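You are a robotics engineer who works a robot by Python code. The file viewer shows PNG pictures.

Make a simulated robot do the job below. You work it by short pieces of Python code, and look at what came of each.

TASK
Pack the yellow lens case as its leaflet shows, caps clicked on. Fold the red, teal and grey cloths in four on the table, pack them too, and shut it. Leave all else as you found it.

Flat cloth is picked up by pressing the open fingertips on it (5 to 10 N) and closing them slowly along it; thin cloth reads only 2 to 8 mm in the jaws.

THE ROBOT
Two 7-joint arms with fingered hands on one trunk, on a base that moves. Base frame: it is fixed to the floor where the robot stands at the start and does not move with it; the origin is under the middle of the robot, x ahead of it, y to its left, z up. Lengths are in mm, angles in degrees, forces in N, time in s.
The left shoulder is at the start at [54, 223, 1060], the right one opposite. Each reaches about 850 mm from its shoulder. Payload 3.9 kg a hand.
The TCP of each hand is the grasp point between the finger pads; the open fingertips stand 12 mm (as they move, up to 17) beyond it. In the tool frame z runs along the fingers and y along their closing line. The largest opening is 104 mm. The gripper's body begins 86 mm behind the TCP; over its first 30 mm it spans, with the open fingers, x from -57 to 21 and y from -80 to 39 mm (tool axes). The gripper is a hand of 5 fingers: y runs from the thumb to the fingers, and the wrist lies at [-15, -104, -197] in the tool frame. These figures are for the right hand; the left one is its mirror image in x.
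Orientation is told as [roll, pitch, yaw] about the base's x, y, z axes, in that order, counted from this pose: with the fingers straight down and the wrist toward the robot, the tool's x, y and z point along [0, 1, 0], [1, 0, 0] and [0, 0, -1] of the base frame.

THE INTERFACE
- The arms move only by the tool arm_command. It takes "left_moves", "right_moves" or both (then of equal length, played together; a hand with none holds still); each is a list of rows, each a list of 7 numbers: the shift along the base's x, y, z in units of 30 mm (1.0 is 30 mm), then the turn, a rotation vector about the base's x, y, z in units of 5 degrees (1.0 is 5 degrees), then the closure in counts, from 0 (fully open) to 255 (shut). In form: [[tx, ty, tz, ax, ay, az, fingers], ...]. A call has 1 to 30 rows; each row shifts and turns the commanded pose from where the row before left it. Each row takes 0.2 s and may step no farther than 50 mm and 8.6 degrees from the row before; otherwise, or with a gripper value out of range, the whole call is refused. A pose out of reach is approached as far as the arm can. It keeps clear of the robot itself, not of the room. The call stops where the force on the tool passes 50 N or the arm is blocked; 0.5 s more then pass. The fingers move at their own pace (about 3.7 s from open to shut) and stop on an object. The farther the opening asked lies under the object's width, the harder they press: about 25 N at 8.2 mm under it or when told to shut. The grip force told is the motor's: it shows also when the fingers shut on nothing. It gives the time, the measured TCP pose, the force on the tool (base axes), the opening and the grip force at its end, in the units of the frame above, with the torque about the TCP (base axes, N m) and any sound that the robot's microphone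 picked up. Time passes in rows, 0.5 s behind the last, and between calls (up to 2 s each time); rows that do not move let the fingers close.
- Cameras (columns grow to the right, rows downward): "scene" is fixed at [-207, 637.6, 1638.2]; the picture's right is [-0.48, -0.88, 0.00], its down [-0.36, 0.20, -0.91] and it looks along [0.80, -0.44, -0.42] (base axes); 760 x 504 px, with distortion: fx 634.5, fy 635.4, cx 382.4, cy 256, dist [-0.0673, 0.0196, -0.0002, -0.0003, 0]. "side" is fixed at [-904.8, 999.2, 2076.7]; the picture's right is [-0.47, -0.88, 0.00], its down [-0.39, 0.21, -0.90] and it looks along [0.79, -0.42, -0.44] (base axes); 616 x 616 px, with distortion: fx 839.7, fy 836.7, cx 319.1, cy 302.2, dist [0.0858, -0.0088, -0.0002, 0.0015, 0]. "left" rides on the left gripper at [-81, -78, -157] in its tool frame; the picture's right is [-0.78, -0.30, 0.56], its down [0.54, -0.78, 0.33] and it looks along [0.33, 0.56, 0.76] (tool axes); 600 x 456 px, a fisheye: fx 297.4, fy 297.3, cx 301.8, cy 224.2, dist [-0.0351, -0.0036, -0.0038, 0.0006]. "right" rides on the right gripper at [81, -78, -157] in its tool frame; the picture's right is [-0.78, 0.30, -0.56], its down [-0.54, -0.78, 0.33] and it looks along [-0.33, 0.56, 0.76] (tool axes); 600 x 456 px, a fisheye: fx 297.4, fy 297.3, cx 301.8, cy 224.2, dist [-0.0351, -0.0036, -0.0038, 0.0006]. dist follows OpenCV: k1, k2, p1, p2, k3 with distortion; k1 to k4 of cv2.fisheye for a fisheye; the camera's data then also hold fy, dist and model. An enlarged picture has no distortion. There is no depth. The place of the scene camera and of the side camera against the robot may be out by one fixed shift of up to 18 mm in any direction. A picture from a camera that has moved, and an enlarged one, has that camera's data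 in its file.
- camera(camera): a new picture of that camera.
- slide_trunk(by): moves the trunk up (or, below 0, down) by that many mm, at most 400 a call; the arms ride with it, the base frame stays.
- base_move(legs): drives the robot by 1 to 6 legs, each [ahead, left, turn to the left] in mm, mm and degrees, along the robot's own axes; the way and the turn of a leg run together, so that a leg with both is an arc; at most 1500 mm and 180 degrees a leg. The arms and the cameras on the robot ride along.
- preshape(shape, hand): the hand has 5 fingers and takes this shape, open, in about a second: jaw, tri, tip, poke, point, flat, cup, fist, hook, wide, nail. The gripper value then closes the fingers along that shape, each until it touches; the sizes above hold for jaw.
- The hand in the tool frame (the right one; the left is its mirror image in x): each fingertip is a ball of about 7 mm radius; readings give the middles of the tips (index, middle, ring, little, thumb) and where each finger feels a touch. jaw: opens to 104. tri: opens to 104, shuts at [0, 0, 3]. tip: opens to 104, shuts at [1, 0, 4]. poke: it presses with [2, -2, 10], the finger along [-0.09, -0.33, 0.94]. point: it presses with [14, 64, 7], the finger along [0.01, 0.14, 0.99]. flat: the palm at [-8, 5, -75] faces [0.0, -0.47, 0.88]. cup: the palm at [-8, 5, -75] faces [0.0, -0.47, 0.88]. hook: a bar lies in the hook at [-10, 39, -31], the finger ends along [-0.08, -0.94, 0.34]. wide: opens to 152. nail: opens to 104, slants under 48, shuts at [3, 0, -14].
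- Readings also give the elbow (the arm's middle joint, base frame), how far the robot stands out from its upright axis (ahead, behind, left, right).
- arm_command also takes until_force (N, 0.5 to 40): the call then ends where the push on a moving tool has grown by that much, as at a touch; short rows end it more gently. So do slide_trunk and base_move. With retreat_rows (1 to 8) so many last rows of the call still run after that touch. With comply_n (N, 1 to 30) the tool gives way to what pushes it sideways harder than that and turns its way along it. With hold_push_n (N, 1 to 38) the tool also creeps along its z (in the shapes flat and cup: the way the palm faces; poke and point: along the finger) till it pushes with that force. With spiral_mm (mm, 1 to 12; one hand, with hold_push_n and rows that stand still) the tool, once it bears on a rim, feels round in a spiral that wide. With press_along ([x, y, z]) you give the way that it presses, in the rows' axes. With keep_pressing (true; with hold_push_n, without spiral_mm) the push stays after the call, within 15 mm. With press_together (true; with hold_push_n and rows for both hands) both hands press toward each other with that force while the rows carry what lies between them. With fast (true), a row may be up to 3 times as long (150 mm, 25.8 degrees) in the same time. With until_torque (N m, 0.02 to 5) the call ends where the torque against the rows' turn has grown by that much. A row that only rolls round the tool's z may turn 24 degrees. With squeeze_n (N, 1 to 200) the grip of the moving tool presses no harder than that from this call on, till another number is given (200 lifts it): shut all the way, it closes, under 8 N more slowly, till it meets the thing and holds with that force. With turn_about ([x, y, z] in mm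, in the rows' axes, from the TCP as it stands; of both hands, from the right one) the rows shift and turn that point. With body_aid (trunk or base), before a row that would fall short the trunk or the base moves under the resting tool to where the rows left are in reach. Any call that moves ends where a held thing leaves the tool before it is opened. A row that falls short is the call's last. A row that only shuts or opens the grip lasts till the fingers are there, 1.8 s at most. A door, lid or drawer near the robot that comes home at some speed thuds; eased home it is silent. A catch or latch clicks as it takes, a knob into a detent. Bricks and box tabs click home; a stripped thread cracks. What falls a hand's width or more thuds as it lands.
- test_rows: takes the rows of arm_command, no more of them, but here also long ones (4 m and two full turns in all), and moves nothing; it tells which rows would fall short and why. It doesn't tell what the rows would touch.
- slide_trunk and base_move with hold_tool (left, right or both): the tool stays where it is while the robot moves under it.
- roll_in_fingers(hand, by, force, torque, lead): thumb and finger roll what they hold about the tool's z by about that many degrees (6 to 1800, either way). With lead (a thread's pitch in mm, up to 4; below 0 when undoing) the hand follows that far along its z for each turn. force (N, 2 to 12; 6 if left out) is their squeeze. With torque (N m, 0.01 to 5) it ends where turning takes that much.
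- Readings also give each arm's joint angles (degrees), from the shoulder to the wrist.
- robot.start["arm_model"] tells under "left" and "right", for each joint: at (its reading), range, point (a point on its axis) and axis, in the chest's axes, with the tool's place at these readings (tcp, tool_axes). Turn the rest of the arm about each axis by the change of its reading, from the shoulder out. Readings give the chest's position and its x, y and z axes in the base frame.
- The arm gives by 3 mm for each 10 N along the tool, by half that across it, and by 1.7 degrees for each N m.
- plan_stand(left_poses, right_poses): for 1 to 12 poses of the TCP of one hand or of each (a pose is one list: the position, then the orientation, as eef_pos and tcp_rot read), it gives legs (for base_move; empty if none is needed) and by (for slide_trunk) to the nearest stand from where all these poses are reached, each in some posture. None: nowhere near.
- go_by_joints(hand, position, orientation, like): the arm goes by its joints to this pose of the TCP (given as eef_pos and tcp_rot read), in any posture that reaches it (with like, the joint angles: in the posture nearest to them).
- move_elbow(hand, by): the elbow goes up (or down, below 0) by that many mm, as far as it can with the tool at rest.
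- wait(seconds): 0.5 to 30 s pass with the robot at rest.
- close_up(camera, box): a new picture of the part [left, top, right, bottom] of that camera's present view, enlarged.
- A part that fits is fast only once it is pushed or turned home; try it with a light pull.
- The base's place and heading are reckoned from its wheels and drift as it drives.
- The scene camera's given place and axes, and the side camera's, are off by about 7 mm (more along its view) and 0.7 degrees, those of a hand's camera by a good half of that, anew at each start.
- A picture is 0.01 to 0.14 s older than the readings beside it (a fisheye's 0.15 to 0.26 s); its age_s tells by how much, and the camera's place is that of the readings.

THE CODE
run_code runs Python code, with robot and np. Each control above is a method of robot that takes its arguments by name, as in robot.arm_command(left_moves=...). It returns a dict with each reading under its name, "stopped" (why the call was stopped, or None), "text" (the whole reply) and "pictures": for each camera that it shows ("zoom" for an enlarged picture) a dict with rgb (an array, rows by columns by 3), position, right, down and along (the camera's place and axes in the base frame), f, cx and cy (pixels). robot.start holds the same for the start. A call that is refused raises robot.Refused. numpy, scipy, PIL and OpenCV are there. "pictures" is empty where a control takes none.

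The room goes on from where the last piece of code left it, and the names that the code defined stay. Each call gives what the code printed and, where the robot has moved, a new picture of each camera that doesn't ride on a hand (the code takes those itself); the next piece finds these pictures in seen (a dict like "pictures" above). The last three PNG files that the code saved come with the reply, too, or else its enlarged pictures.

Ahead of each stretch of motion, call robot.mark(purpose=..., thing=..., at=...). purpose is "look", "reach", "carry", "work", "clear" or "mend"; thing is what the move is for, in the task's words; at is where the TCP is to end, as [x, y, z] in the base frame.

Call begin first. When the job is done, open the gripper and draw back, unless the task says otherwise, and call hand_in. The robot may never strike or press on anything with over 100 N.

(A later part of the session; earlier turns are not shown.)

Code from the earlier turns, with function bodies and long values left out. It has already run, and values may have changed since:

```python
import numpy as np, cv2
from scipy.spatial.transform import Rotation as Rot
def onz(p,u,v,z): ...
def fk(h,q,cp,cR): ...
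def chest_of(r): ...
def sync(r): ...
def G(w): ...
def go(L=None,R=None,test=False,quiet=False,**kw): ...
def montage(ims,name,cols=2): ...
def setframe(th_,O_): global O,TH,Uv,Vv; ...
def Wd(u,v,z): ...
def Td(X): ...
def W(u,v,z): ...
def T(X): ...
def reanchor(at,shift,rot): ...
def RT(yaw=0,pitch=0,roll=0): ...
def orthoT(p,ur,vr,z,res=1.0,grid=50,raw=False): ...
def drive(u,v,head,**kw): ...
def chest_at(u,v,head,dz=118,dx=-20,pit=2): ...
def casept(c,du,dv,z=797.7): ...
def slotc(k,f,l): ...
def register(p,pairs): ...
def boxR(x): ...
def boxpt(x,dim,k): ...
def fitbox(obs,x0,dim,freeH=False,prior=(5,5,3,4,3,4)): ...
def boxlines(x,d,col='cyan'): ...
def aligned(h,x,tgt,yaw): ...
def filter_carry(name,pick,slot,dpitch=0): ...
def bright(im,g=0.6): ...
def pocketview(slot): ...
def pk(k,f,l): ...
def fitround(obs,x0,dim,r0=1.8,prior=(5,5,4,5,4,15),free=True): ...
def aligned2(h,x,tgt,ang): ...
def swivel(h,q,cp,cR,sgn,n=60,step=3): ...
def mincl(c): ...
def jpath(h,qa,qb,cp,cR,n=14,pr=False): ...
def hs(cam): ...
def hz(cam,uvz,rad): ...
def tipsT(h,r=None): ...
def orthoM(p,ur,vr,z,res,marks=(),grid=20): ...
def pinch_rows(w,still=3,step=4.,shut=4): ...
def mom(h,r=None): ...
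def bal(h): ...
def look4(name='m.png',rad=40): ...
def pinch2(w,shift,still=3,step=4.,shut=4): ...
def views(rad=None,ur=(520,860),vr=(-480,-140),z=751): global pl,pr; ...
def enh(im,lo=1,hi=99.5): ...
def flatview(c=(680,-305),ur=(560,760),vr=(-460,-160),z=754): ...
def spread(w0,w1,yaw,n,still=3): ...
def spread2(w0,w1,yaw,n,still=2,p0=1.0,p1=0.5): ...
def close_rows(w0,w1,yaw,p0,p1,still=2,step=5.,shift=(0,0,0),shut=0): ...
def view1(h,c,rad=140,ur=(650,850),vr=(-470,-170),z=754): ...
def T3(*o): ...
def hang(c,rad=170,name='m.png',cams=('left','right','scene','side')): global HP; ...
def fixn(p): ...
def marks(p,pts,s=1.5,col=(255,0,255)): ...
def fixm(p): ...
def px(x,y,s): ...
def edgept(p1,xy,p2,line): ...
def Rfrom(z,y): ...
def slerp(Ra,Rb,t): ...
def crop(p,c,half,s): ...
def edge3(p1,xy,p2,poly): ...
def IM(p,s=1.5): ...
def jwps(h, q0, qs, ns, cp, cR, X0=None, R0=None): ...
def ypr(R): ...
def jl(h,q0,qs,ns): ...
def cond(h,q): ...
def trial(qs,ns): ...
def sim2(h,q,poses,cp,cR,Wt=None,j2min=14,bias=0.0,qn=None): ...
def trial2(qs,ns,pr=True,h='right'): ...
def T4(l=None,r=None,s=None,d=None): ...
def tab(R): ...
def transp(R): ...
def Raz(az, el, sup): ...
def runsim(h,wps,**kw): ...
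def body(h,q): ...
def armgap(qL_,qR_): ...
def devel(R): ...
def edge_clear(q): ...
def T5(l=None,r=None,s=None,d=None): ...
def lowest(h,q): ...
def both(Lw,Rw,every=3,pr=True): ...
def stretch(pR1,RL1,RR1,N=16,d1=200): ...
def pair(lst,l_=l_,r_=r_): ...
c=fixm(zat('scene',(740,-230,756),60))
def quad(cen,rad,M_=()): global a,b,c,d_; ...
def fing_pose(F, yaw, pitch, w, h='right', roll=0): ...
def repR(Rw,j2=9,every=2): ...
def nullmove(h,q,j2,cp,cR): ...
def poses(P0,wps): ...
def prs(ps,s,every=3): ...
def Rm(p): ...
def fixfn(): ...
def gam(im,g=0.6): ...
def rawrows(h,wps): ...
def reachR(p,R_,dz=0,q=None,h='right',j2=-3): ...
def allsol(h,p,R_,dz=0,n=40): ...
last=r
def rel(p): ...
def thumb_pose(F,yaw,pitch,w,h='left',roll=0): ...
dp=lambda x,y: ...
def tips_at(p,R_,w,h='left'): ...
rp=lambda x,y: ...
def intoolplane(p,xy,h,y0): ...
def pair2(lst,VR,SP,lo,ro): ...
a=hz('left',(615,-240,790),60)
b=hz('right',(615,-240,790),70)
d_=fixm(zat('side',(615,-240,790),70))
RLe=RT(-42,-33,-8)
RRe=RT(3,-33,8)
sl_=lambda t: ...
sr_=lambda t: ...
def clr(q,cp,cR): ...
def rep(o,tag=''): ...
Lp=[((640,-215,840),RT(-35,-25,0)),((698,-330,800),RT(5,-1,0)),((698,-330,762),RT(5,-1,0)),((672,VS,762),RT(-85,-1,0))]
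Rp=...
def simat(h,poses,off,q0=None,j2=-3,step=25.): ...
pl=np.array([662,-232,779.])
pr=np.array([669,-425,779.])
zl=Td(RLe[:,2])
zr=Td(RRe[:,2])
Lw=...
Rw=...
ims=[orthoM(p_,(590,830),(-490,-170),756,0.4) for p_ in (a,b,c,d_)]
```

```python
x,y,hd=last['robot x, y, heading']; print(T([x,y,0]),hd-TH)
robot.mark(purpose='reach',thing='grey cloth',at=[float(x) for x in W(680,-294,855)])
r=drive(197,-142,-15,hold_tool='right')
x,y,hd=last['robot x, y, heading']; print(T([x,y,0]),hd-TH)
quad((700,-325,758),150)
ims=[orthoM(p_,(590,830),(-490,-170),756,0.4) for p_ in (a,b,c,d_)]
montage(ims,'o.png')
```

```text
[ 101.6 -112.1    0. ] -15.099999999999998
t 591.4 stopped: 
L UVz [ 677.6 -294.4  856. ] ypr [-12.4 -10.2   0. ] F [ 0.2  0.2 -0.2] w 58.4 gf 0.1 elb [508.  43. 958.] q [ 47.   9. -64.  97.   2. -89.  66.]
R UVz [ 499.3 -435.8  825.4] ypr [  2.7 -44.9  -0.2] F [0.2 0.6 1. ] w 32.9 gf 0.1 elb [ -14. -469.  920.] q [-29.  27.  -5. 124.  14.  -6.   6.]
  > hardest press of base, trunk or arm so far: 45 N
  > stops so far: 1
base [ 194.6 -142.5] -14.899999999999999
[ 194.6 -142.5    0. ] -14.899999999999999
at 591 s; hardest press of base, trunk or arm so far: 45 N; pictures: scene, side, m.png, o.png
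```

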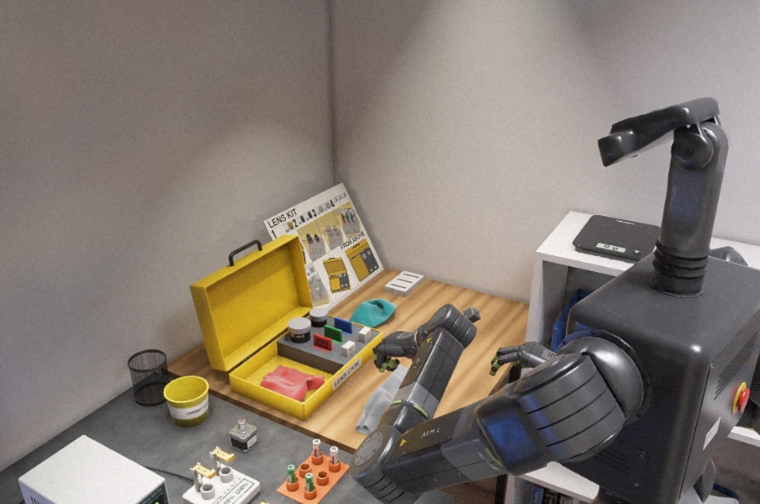

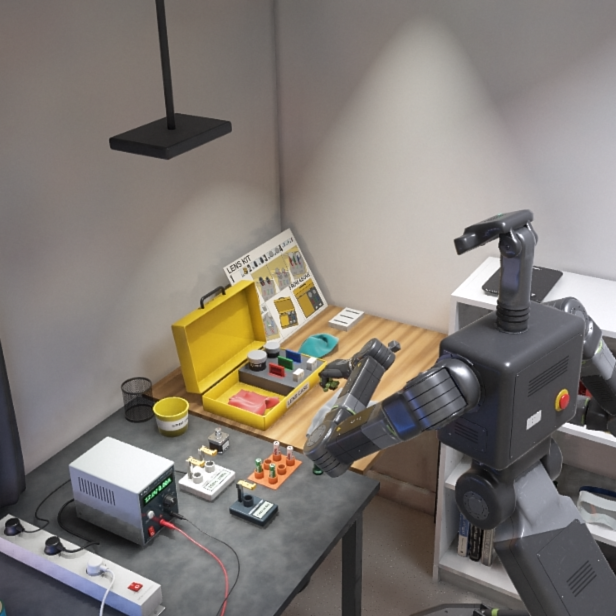

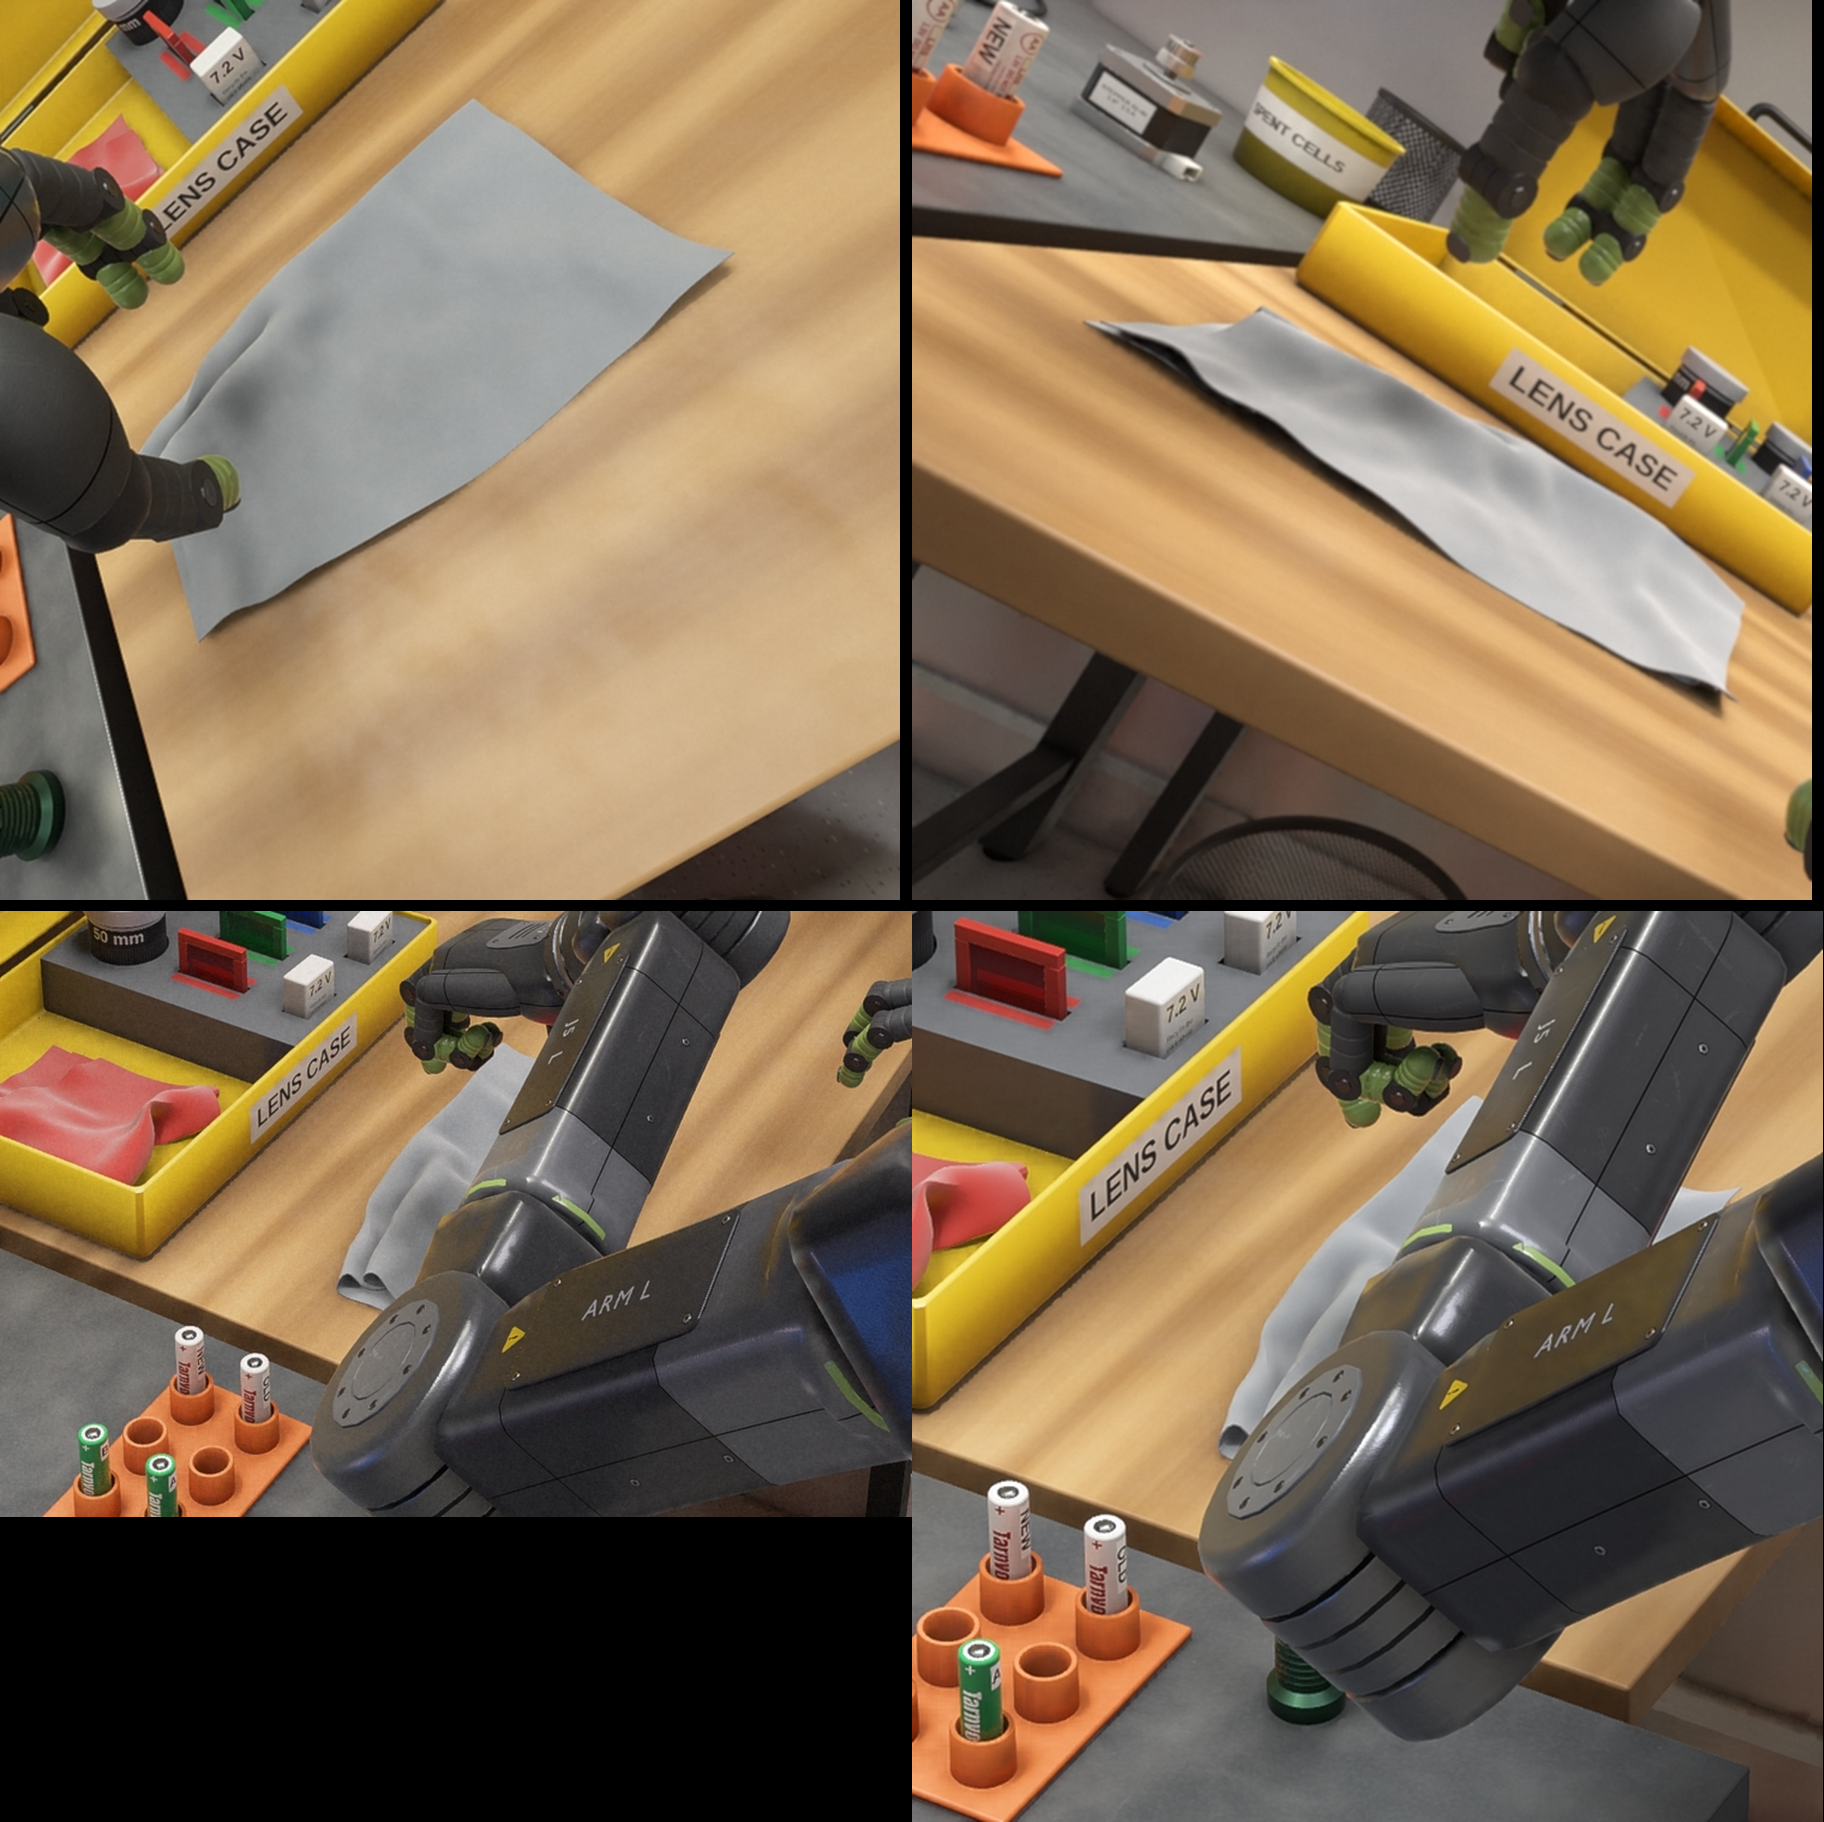

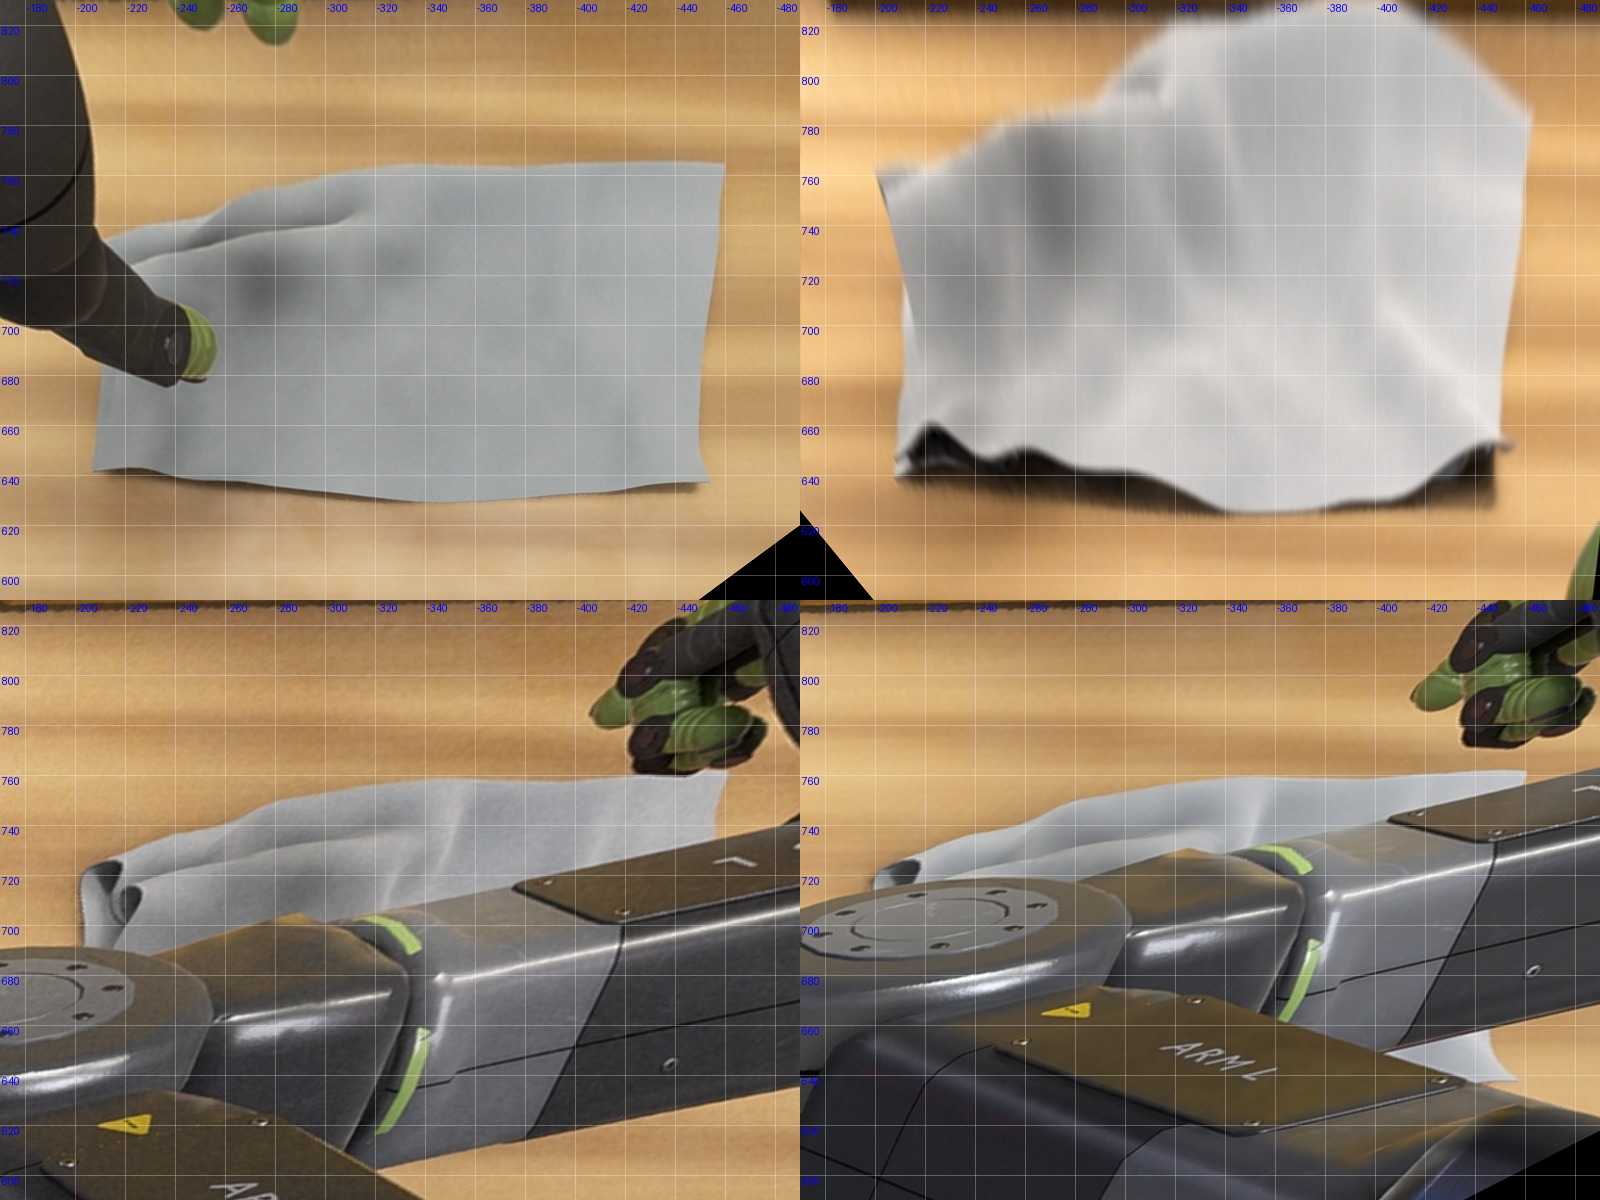

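```python
y0=-5
Lw1=[dict(p=(697,-331,800),R=RT(y0,-1,0),g=G(56),n=5),dict(p=(697,-331,772),g=G(56),n=3)]
def rotpath(z):
    return [dict(p=(690,-348,z),R=RT(y0-30,-1,0),n=6),dict(p=(682,-366,z),R=RT(y0-60,-1,0),n=6),dict(p=(668,-381,z),R=RT(y0-86,-1,0),n=6),dict(p=(632,-385,z),R=RT(y0-90,-1,0),n=5)]
ps,s=runsim('left',Lw1+rotpath(764),j2min=-25)
qR=np.array(last['right_joint angles'])
for i in range(3,len(s),3): print(i,np.round(T(ps[i][0])).astype(int),np.round(s[i][0]).astype(int),np.round(s[i][1]).astype(int),'err %.2f'%s[i][2],armgap(s[i][0],qR))
t=go(L=Lw1+[dict(w,n=3) for w in rotpath(764)],test=True)
```

```text
3 [ 693 -324  811] [ 48   1 -62  78   4 -85  68] [498  -7 963] err 0.00 (124, 'cam', 'fing')
6 [ 697 -331  781] [ 48  -2 -63  71   4 -82  69] [492 -21 962] err 0.00 (110, 'cam', 'fing')
9 [ 695 -337  769] [ 48   1 -64  71   8 -74  62] [494  -8 960] err 0.00 (95, 'cam', 'fing')
12 [ 691 -345  765] [ 49   4 -66  72  16 -65  49] [503   7 964] err 0.00 (89, 'cam', 'fing')
15 [ 687 -354  764] [ 51   5 -68  71  27 -57  33] [513  15 973] err 0.00 (95, 'cam', 'fing')
18 [ 683 -363  764] [ 54   6 -70  67  42 -50  13] [523  15 986] err 0.00 (107, 'cam', 'fing')
21 [ 677 -371  764] [ 56   5 -70  61  58 -48  -9] [529   7 996] err 0.00 (121, 'cam', 'fing')
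24 [ 670 -378  764] [ 58   2 -69  54  71 -50 -31] [ 529  -10 1003] err 0.00 (135, 'cam', 'fing')
27 [ 654 -383  764] [ 57   1 -69  55  74 -52 -37] [ 527  -14 1002] err 0.00 (119, 'hand', 'fing')
30 [ 632 -385  764] [ 56   2 -71  59  72 -52 -36] [526  -8 997] err 0.00 (98, 'hand', 'fing')
20 rows: every row is in reach
left fingertips at the last pose, as now bent (base frame): [[754.0, -40.0, 760.0], [770.0, -32.0, 760.0], [764.0, 15.0, 819.0], [775.0, 22.0, 825.0], [729.0, 31.0, 759.0]]
at 591 s; hardest press of base, trunk or arm so far: 45 N; pictures: scene, side
```

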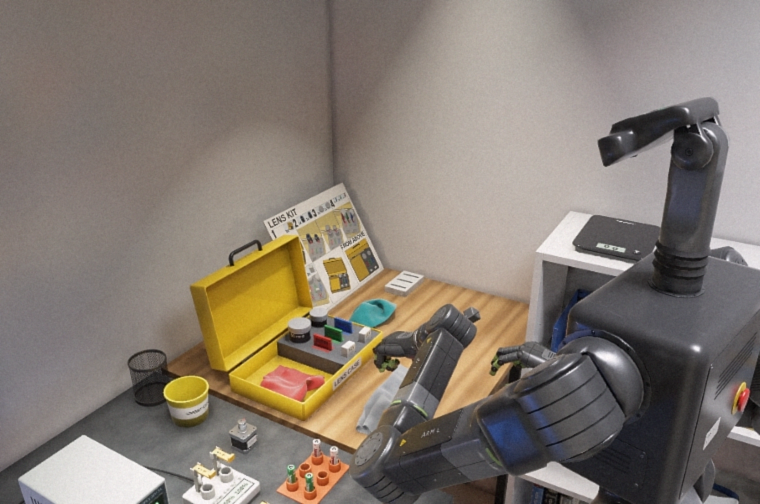

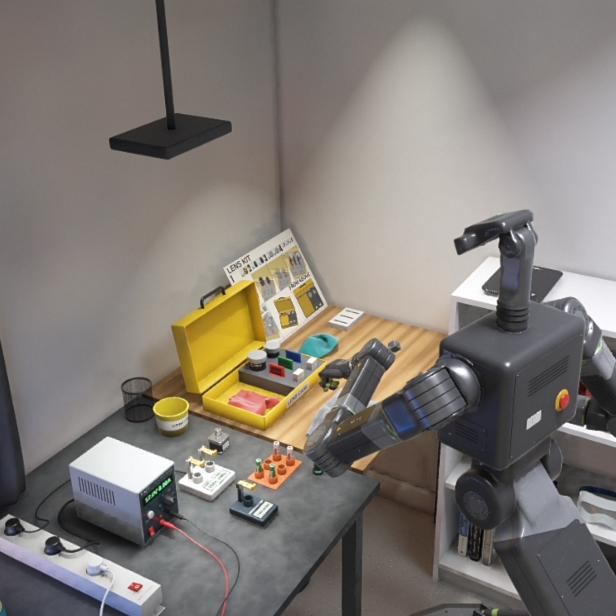

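```python
robot.mark(purpose='reach',thing='grey cloth',at=[float(x) for x in W(697,-331,764)])
Lw1[-1]['p']=(697,-331,769)
r=go(L=Lw1)
robot.mark(purpose='work',thing='grey cloth',at=[float(x) for x in W(632,-385,764)])
r=go(L=[dict(n=5)]+rotpath(769),hold_push_n=6,press_along=[0,0,-1]); sync(r)
print(r['text'][-900:])
quad((640,-385,758),150)
ims=[orthoM(p_,(490,790),(-520,-240),756,0.4) for p_ in (a,b,c,d_)]
montage(ims,'o.png')
```

```text
t 594.1 stopped: 
L UVz [ 698.6 -330.2  768. ] ypr [-4.9 -1.1 -0.2] F [ 0.1  0.2 -0.1] w 55.6 gf 0.0 elb [495. -17. 960.] q [ 48.  -1. -65.  70.   5. -80.  71.]
  > hardest press of base, trunk or arm so far: 45 N
  > stops so far: 1
t 600.2 stopped: 
L UVz [ 634.2 -385.6  762.6] ypr [-95.   -0.8   0. ] F [3.  0.4 5.3] w 44.8 gf 0.8 elb [528.  -9. 995.] q [ 56.   2. -70.  59.  72. -53. -36.]
  > hardest press of base, trunk or arm so far: 45 N
  > stops so far: 1
int angles: [56.3, 1.8, -69.8, 58.7, 71.6, -53.0, -35.8]
left_elbow: [457.0, 260.0, 995.0]
right_eef_pos: [659.1, -117.2, 825.3]
right_tcp_rot: [-0.2, -44.9, 34.6]
right_ft_force: [0.0, 0.6, 1.2]
right_moment: [-0.17, 0.14, -0.09]
right_grip_width: 32.9
right_grip_force: 0.0
right_shape: tri
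right_fingertips: [[8.6, 23.2, 4.1], [-8.8, 22.7, 3.4], [-24.5, -7.4, -55.2], [-36.3, -8.6, -62.4], [-0.6, -24.2, 2.9]]
right_joint angles: [-29.0, 27.1, -4.6, 123.8, 14.4, -6.6, 5.8]
right_elbow: [241.0, -417.0, 920.0]
left joints allow a turn about the tool's z of: [30.0, -100.0]
trunk travel left (down, up): [-297.0, 95.0]
robot x, y, heading: [245.0, -29.6, 17.0]
stands out: [560.0, 370.0, 290.0, 440.0]
chest position: [222.5, -37.0, 1181.4]
chest axes: [[0.9559, 0.2918, -0.0341], [-0.2919, 0.9565, 0.0012], [0.0329, 0.0088, 0.9994]]
hardest press of base, trunk or arm so far: 45 N
stops so far: 1
at 600 s; hardest press of base, trunk or arm so far: 45 N; pictures: scene, side, m.png, o.png
```

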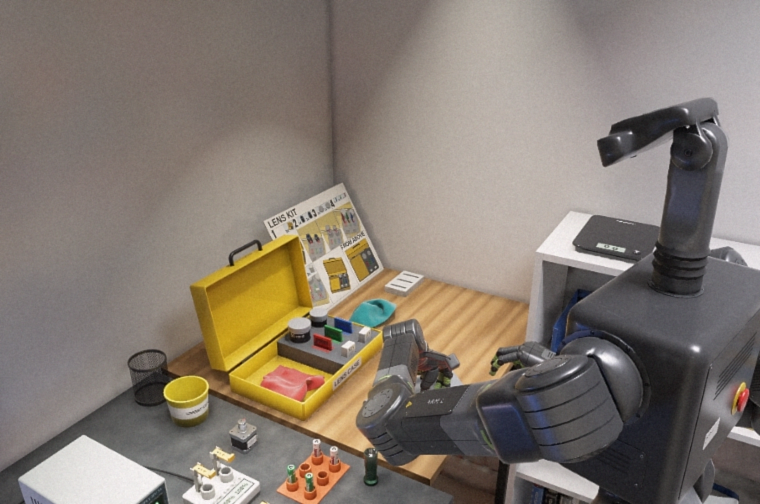

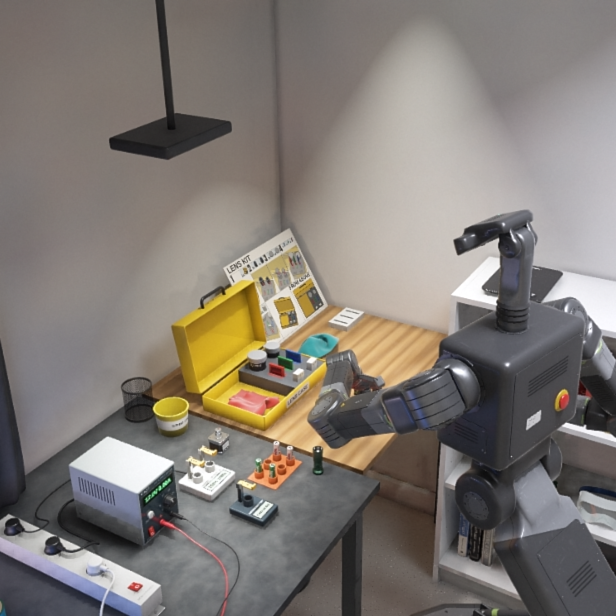

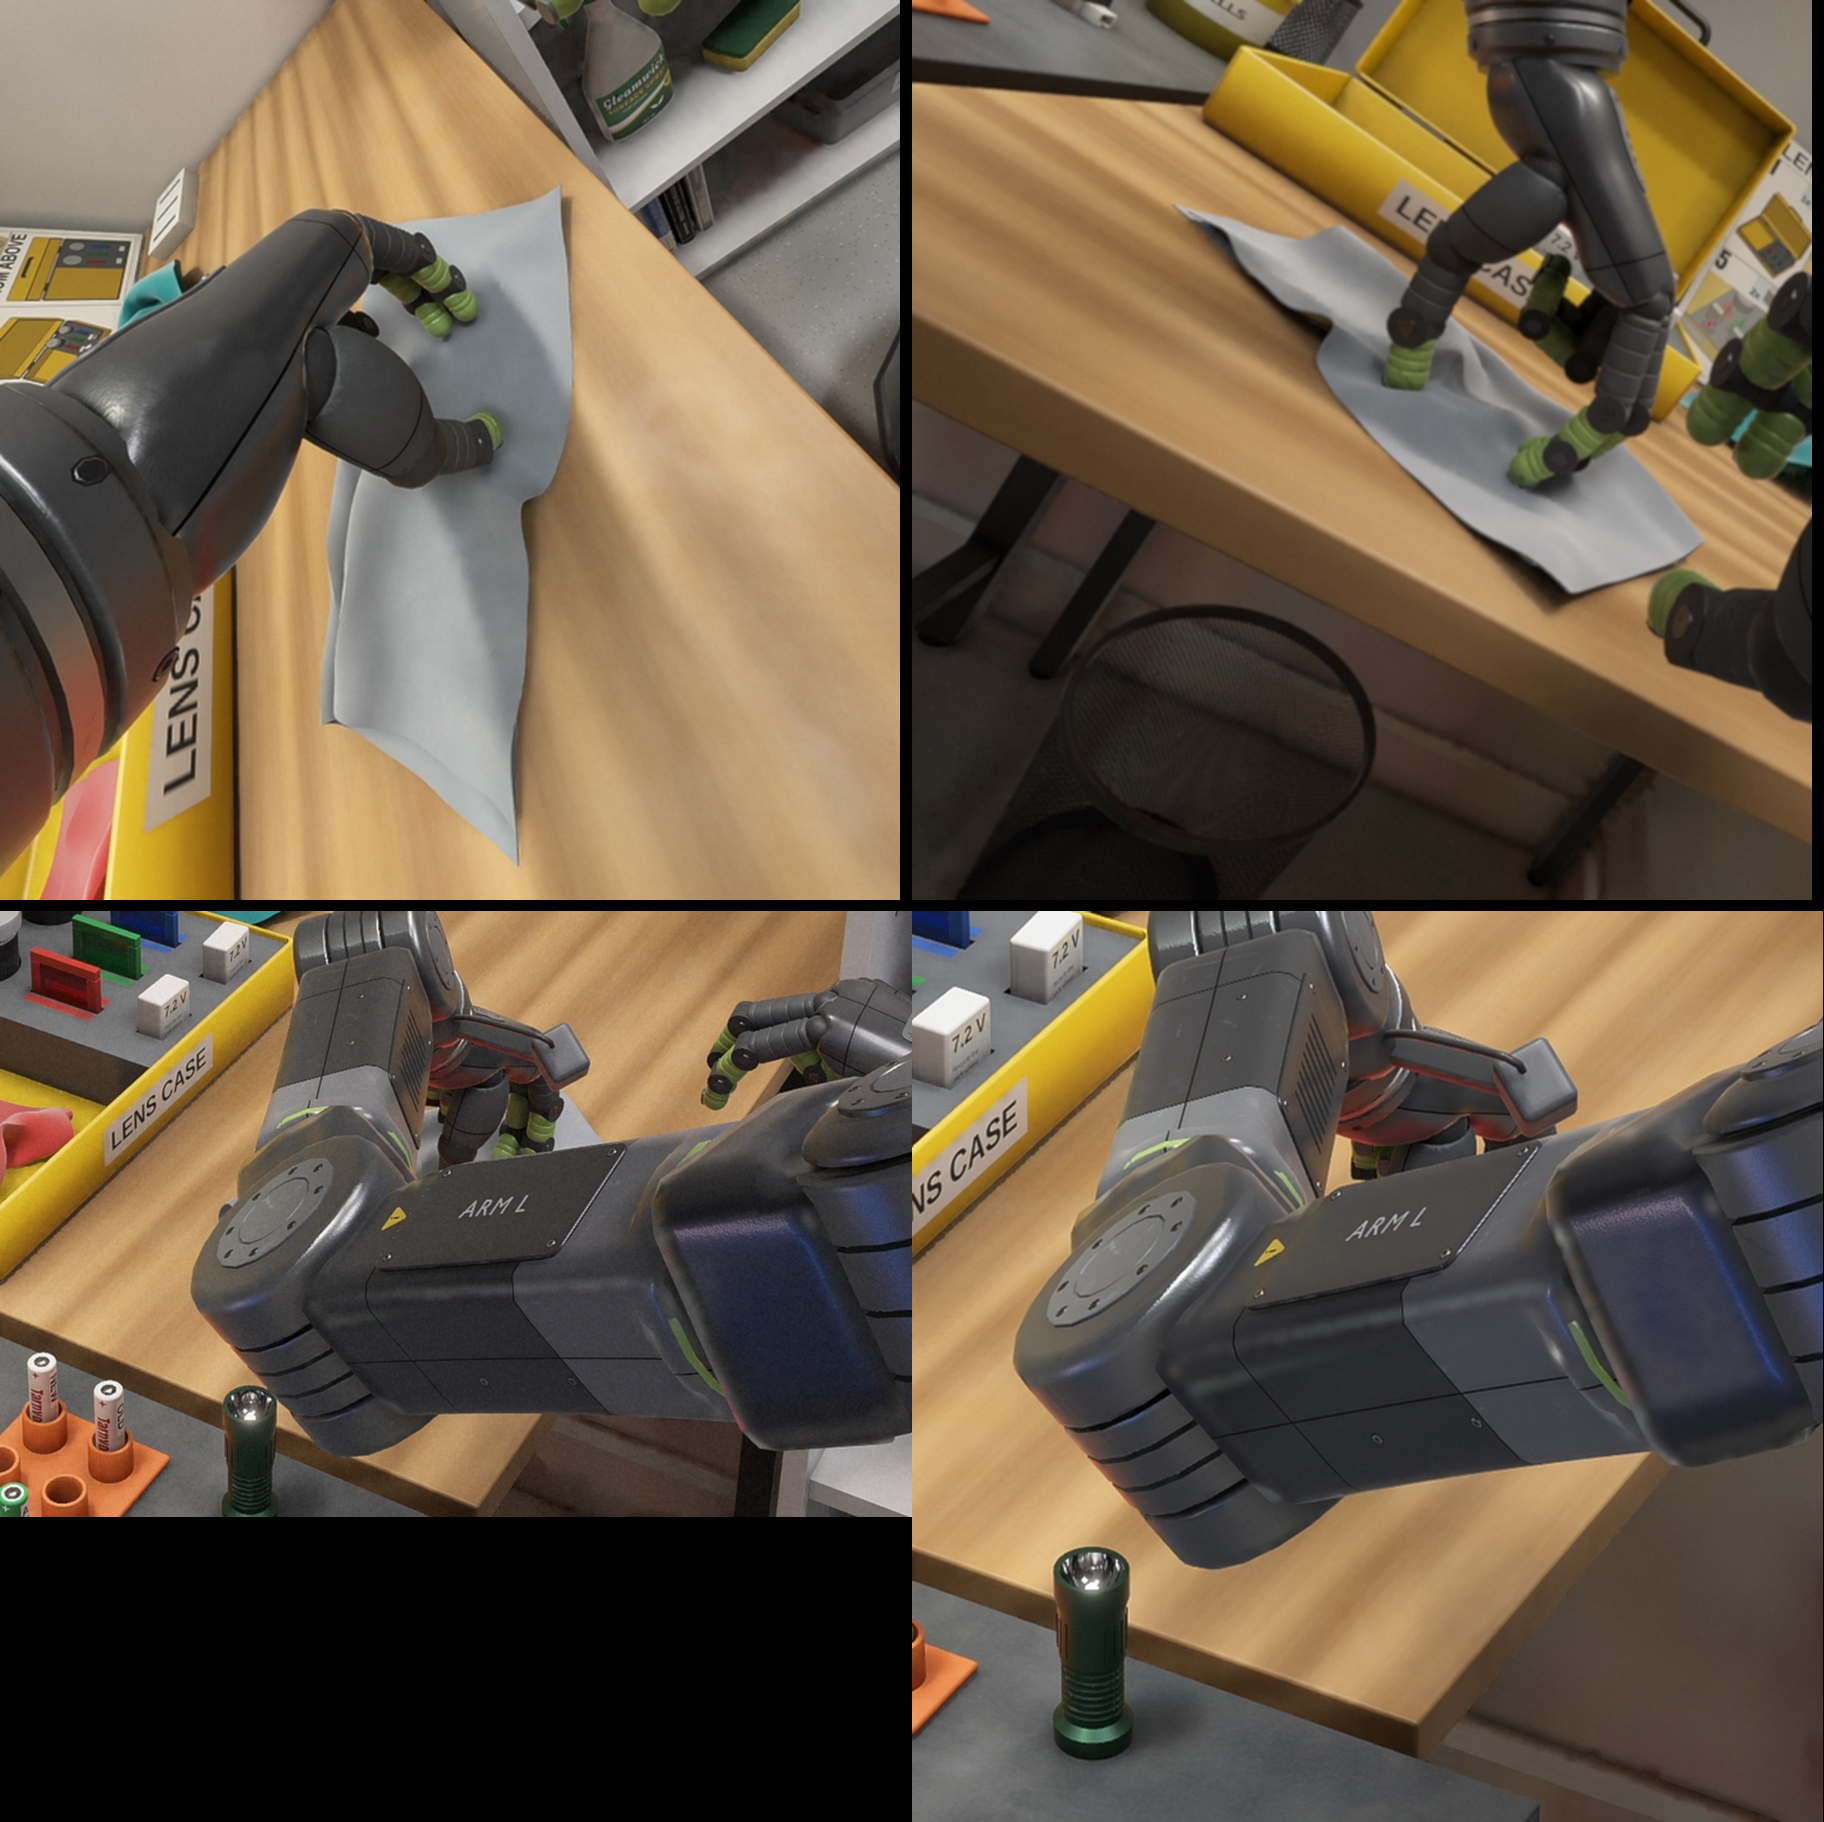

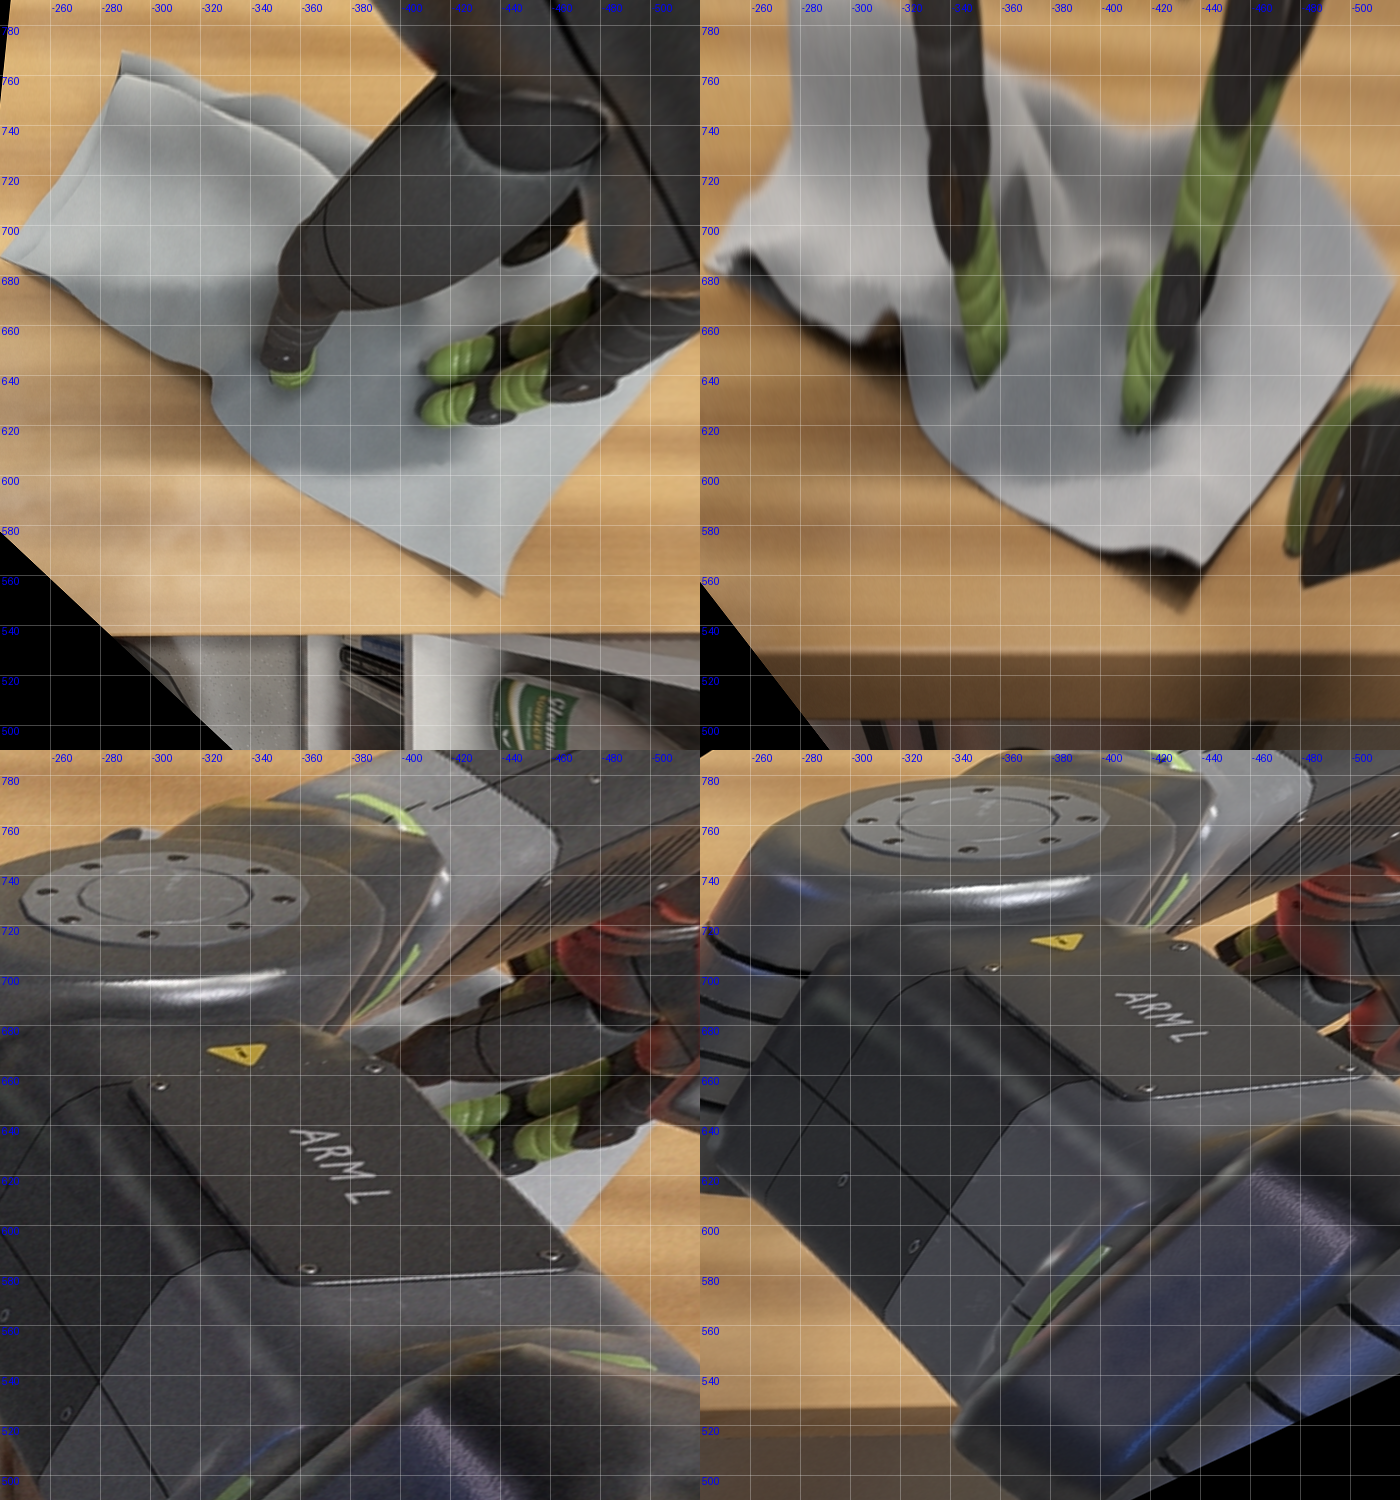

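```python
cOR=T5(l=(561,186),r=(1565,595)); cSR=T(onz(b,*px(1703-912,541,1.5),760)); cOL=T5(l=(518,864),r=(1174,204)); cWL=T5(l=(321,724),r=(1338,227))
print(cOR,cSR,cOL,cWL)
p1=hz('left',(640,-385,758),230); orthoM(p1,(500,820),(-580,-200),756,0.4).save('o.png')
print(tipsT('left'))
```

```text
(array([ 551.7, -435.5,  760.9]), [0.0, 0.0]) [ 663.5 -511.8  760. ] (array([ 688. , -239.9,  754.8]), [0.2, 0.2]) (array([ 751.2, -287.1,  768.7]), [2.3, 2.3])
[[ 622.7 -413.   758.6]
 [ 641.  -414.5  758.9]
 [ 659.7 -379.7  817.5]
 [ 671.9 -380.2  825. ]
 [ 640.1 -355.5  758.9]]
at 600 s; hardest press of base, trunk or arm so far: 45 N; pictures: o.png
```

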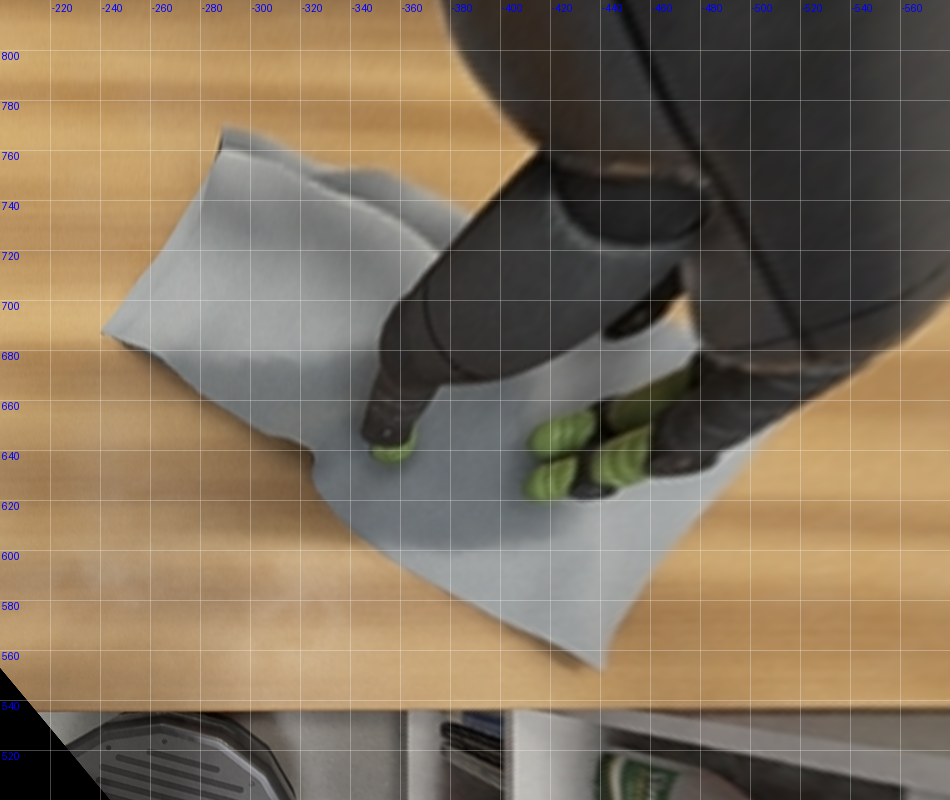

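```python
piv=np.array([668.,-313.]); F0=np.array([621.,-450.])
def arcF(th,ext=0):
    v=F0-piv; v=v*(1+ext/np.linalg.norm(v)); c_,s_=np.cos(np.radians(th)),np.sin(np.radians(th))
    return piv+np.array([c_*v[0]+s_*v[1],-s_*v[0]+c_*v[1]])
def fp(F,z,yaw,pitch,w,h,**k):
    p_,R_=fing_pose((F[0],F[1],z),yaw,pitch,w,h); return dict(p=p_,R=R_,g=G(w),**k)
Lw=[dict(p=(638,-380,790),g=G(40),n=3),fp(piv,790,-75,8,32,'left',n=6),fp(piv,766,-72,8,32,'left',n=3)]
Rw=[dict(p=(515,-445,828),R=RT(5,-38,0),n=3),fp(F0+np.array([-8,-4]),800,10,2,32,'right',n=6),fp(F0,766,10,8,32,'right',n=3)]
Ls=[];Rs=[]
for k,(th,ext) in enumerate([(18,2),(37,3),(55,4)]):
    sh=np.array([4.,-3.])*(k+1)
    Ls.append(fp(piv+sh,766,-72-10*(k+1),8,32,'left',n=3)); Rs.append(fp(arcF(th,ext)+sh,766,10-6*(k+1),8,32,'right',n=3))
    print(arcF(th,ext)+sh)
_=both(Lw+Ls,Rw+Rs,2)
t=go(L=Lw+Ls,R=Rw+Rs,test=True)
```

```text
[ 583.8 -433.4]
[ 553.5 -401.8]
[ 537.  -363.2]
1 L [ 637 -382  781] [ 58   3 -69  61  72 -55 -34] R [ 510 -442  827] [-25  31  -5 125  17 -15   8] elbR [   2 -496  919] d 148 96 shelf 79 err 0.00 0.00
3 L [ 642 -365  791] [ 58   6 -70  66  69 -56 -28] R [ 528 -447  824] [-16  35  -8 125  21 -29  10] elbR [  39 -527  918] d 144 92 shelf 48 err 0.00 0.00
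5 L [ 649 -336  794] [ 58  10 -70  72  65 -58 -17] R [ 553 -450  816] [ -1  38 -15 121  27 -49  11] elbR [ 106 -555  917] d 151 97 shelf 20 err 0.00 0.00
7 L [ 656 -307  796] [ 58  14 -71  77  60 -61  -8] R [ 578 -454  809] [ 15  36 -23 113  34 -66   9] elbR [ 178 -564  922] d 167 108 shelf 11 err 0.00 0.00
9 L [ 659 -292  789] [ 58  16 -71  79  57 -62  -2] R [ 593 -454  794] [ 23  33 -27 105  36 -74   7] elbR [ 222 -558  926] d 175 91 shelf 17 err 0.00 0.00
11 L [ 659 -293  773] [ 56  15 -71  77  55 -60   0] R [ 599 -451  773] [ 26  31 -30  99  35 -75   6] elbR [ 238 -550  924] d 170 77 shelf 25 err 0.00 0.00
13 L [ 664 -294  773] [ 57  14 -72  74  61 -60 -11] R [ 574 -439  773] [ 21  31 -29 106  31 -77  13] elbR [ 217 -547  916] d 171 82 shelf 28 err 0.00 0.00
15 L [ 669 -295  773] [ 58  13 -71  70  67 -60 -21] R [ 551 -421  773] [ 17  31 -29 112  26 -80  20] elbR [ 200 -540  908] d 172 88 shelf 35 err 0.00 0.00
17 L [ 674 -297  773] [ 59  12 -71  65  72 -61 -32] R [ 531 -399  773] [ 14  29 -31 117  20 -83  26] elbR [ 188 -527  898] d 175 96 shelf 48 err 0.00 0.00
19 L [ 680 -299  773] [ 60  10 -70  60  76 -63 -43] R [ 521 -371  773] [ 13  25 -33 119  13 -87  32] elbR [ 187 -508  887] d 175 100 shelf 67 err 0.00 0.00
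20 L [ 682 -300  773] [ 61   8 -70  57  78 -64 -48] R [ 515 -358  773] [ 12  24 -35 120  10 -89  35] elbR [ 186 -497  882] d 177 104 shelf 78 err 0.00 0.00
21 rows: every row is in reach
left fingertips at the last pose, as now bent (base frame): [[742.0, 65.0, 762.0], [759.0, 72.0, 762.0], [765.0, 102.0, 826.0], [777.0, 106.0, 833.0], [734.0, 124.0, 771.0]]
right fingertips at the last pose, as now bent (base frame): [[648.0, -26.0, 766.0], [655.0, -42.0, 766.0], [642.0, -65.0, 829.0], [646.0, -75.0, 836.0], [609.0, -53.0, 774.0]]
at 600 s; hardest press of base, trunk or arm so far: 45 N; pictures: scene, side
```

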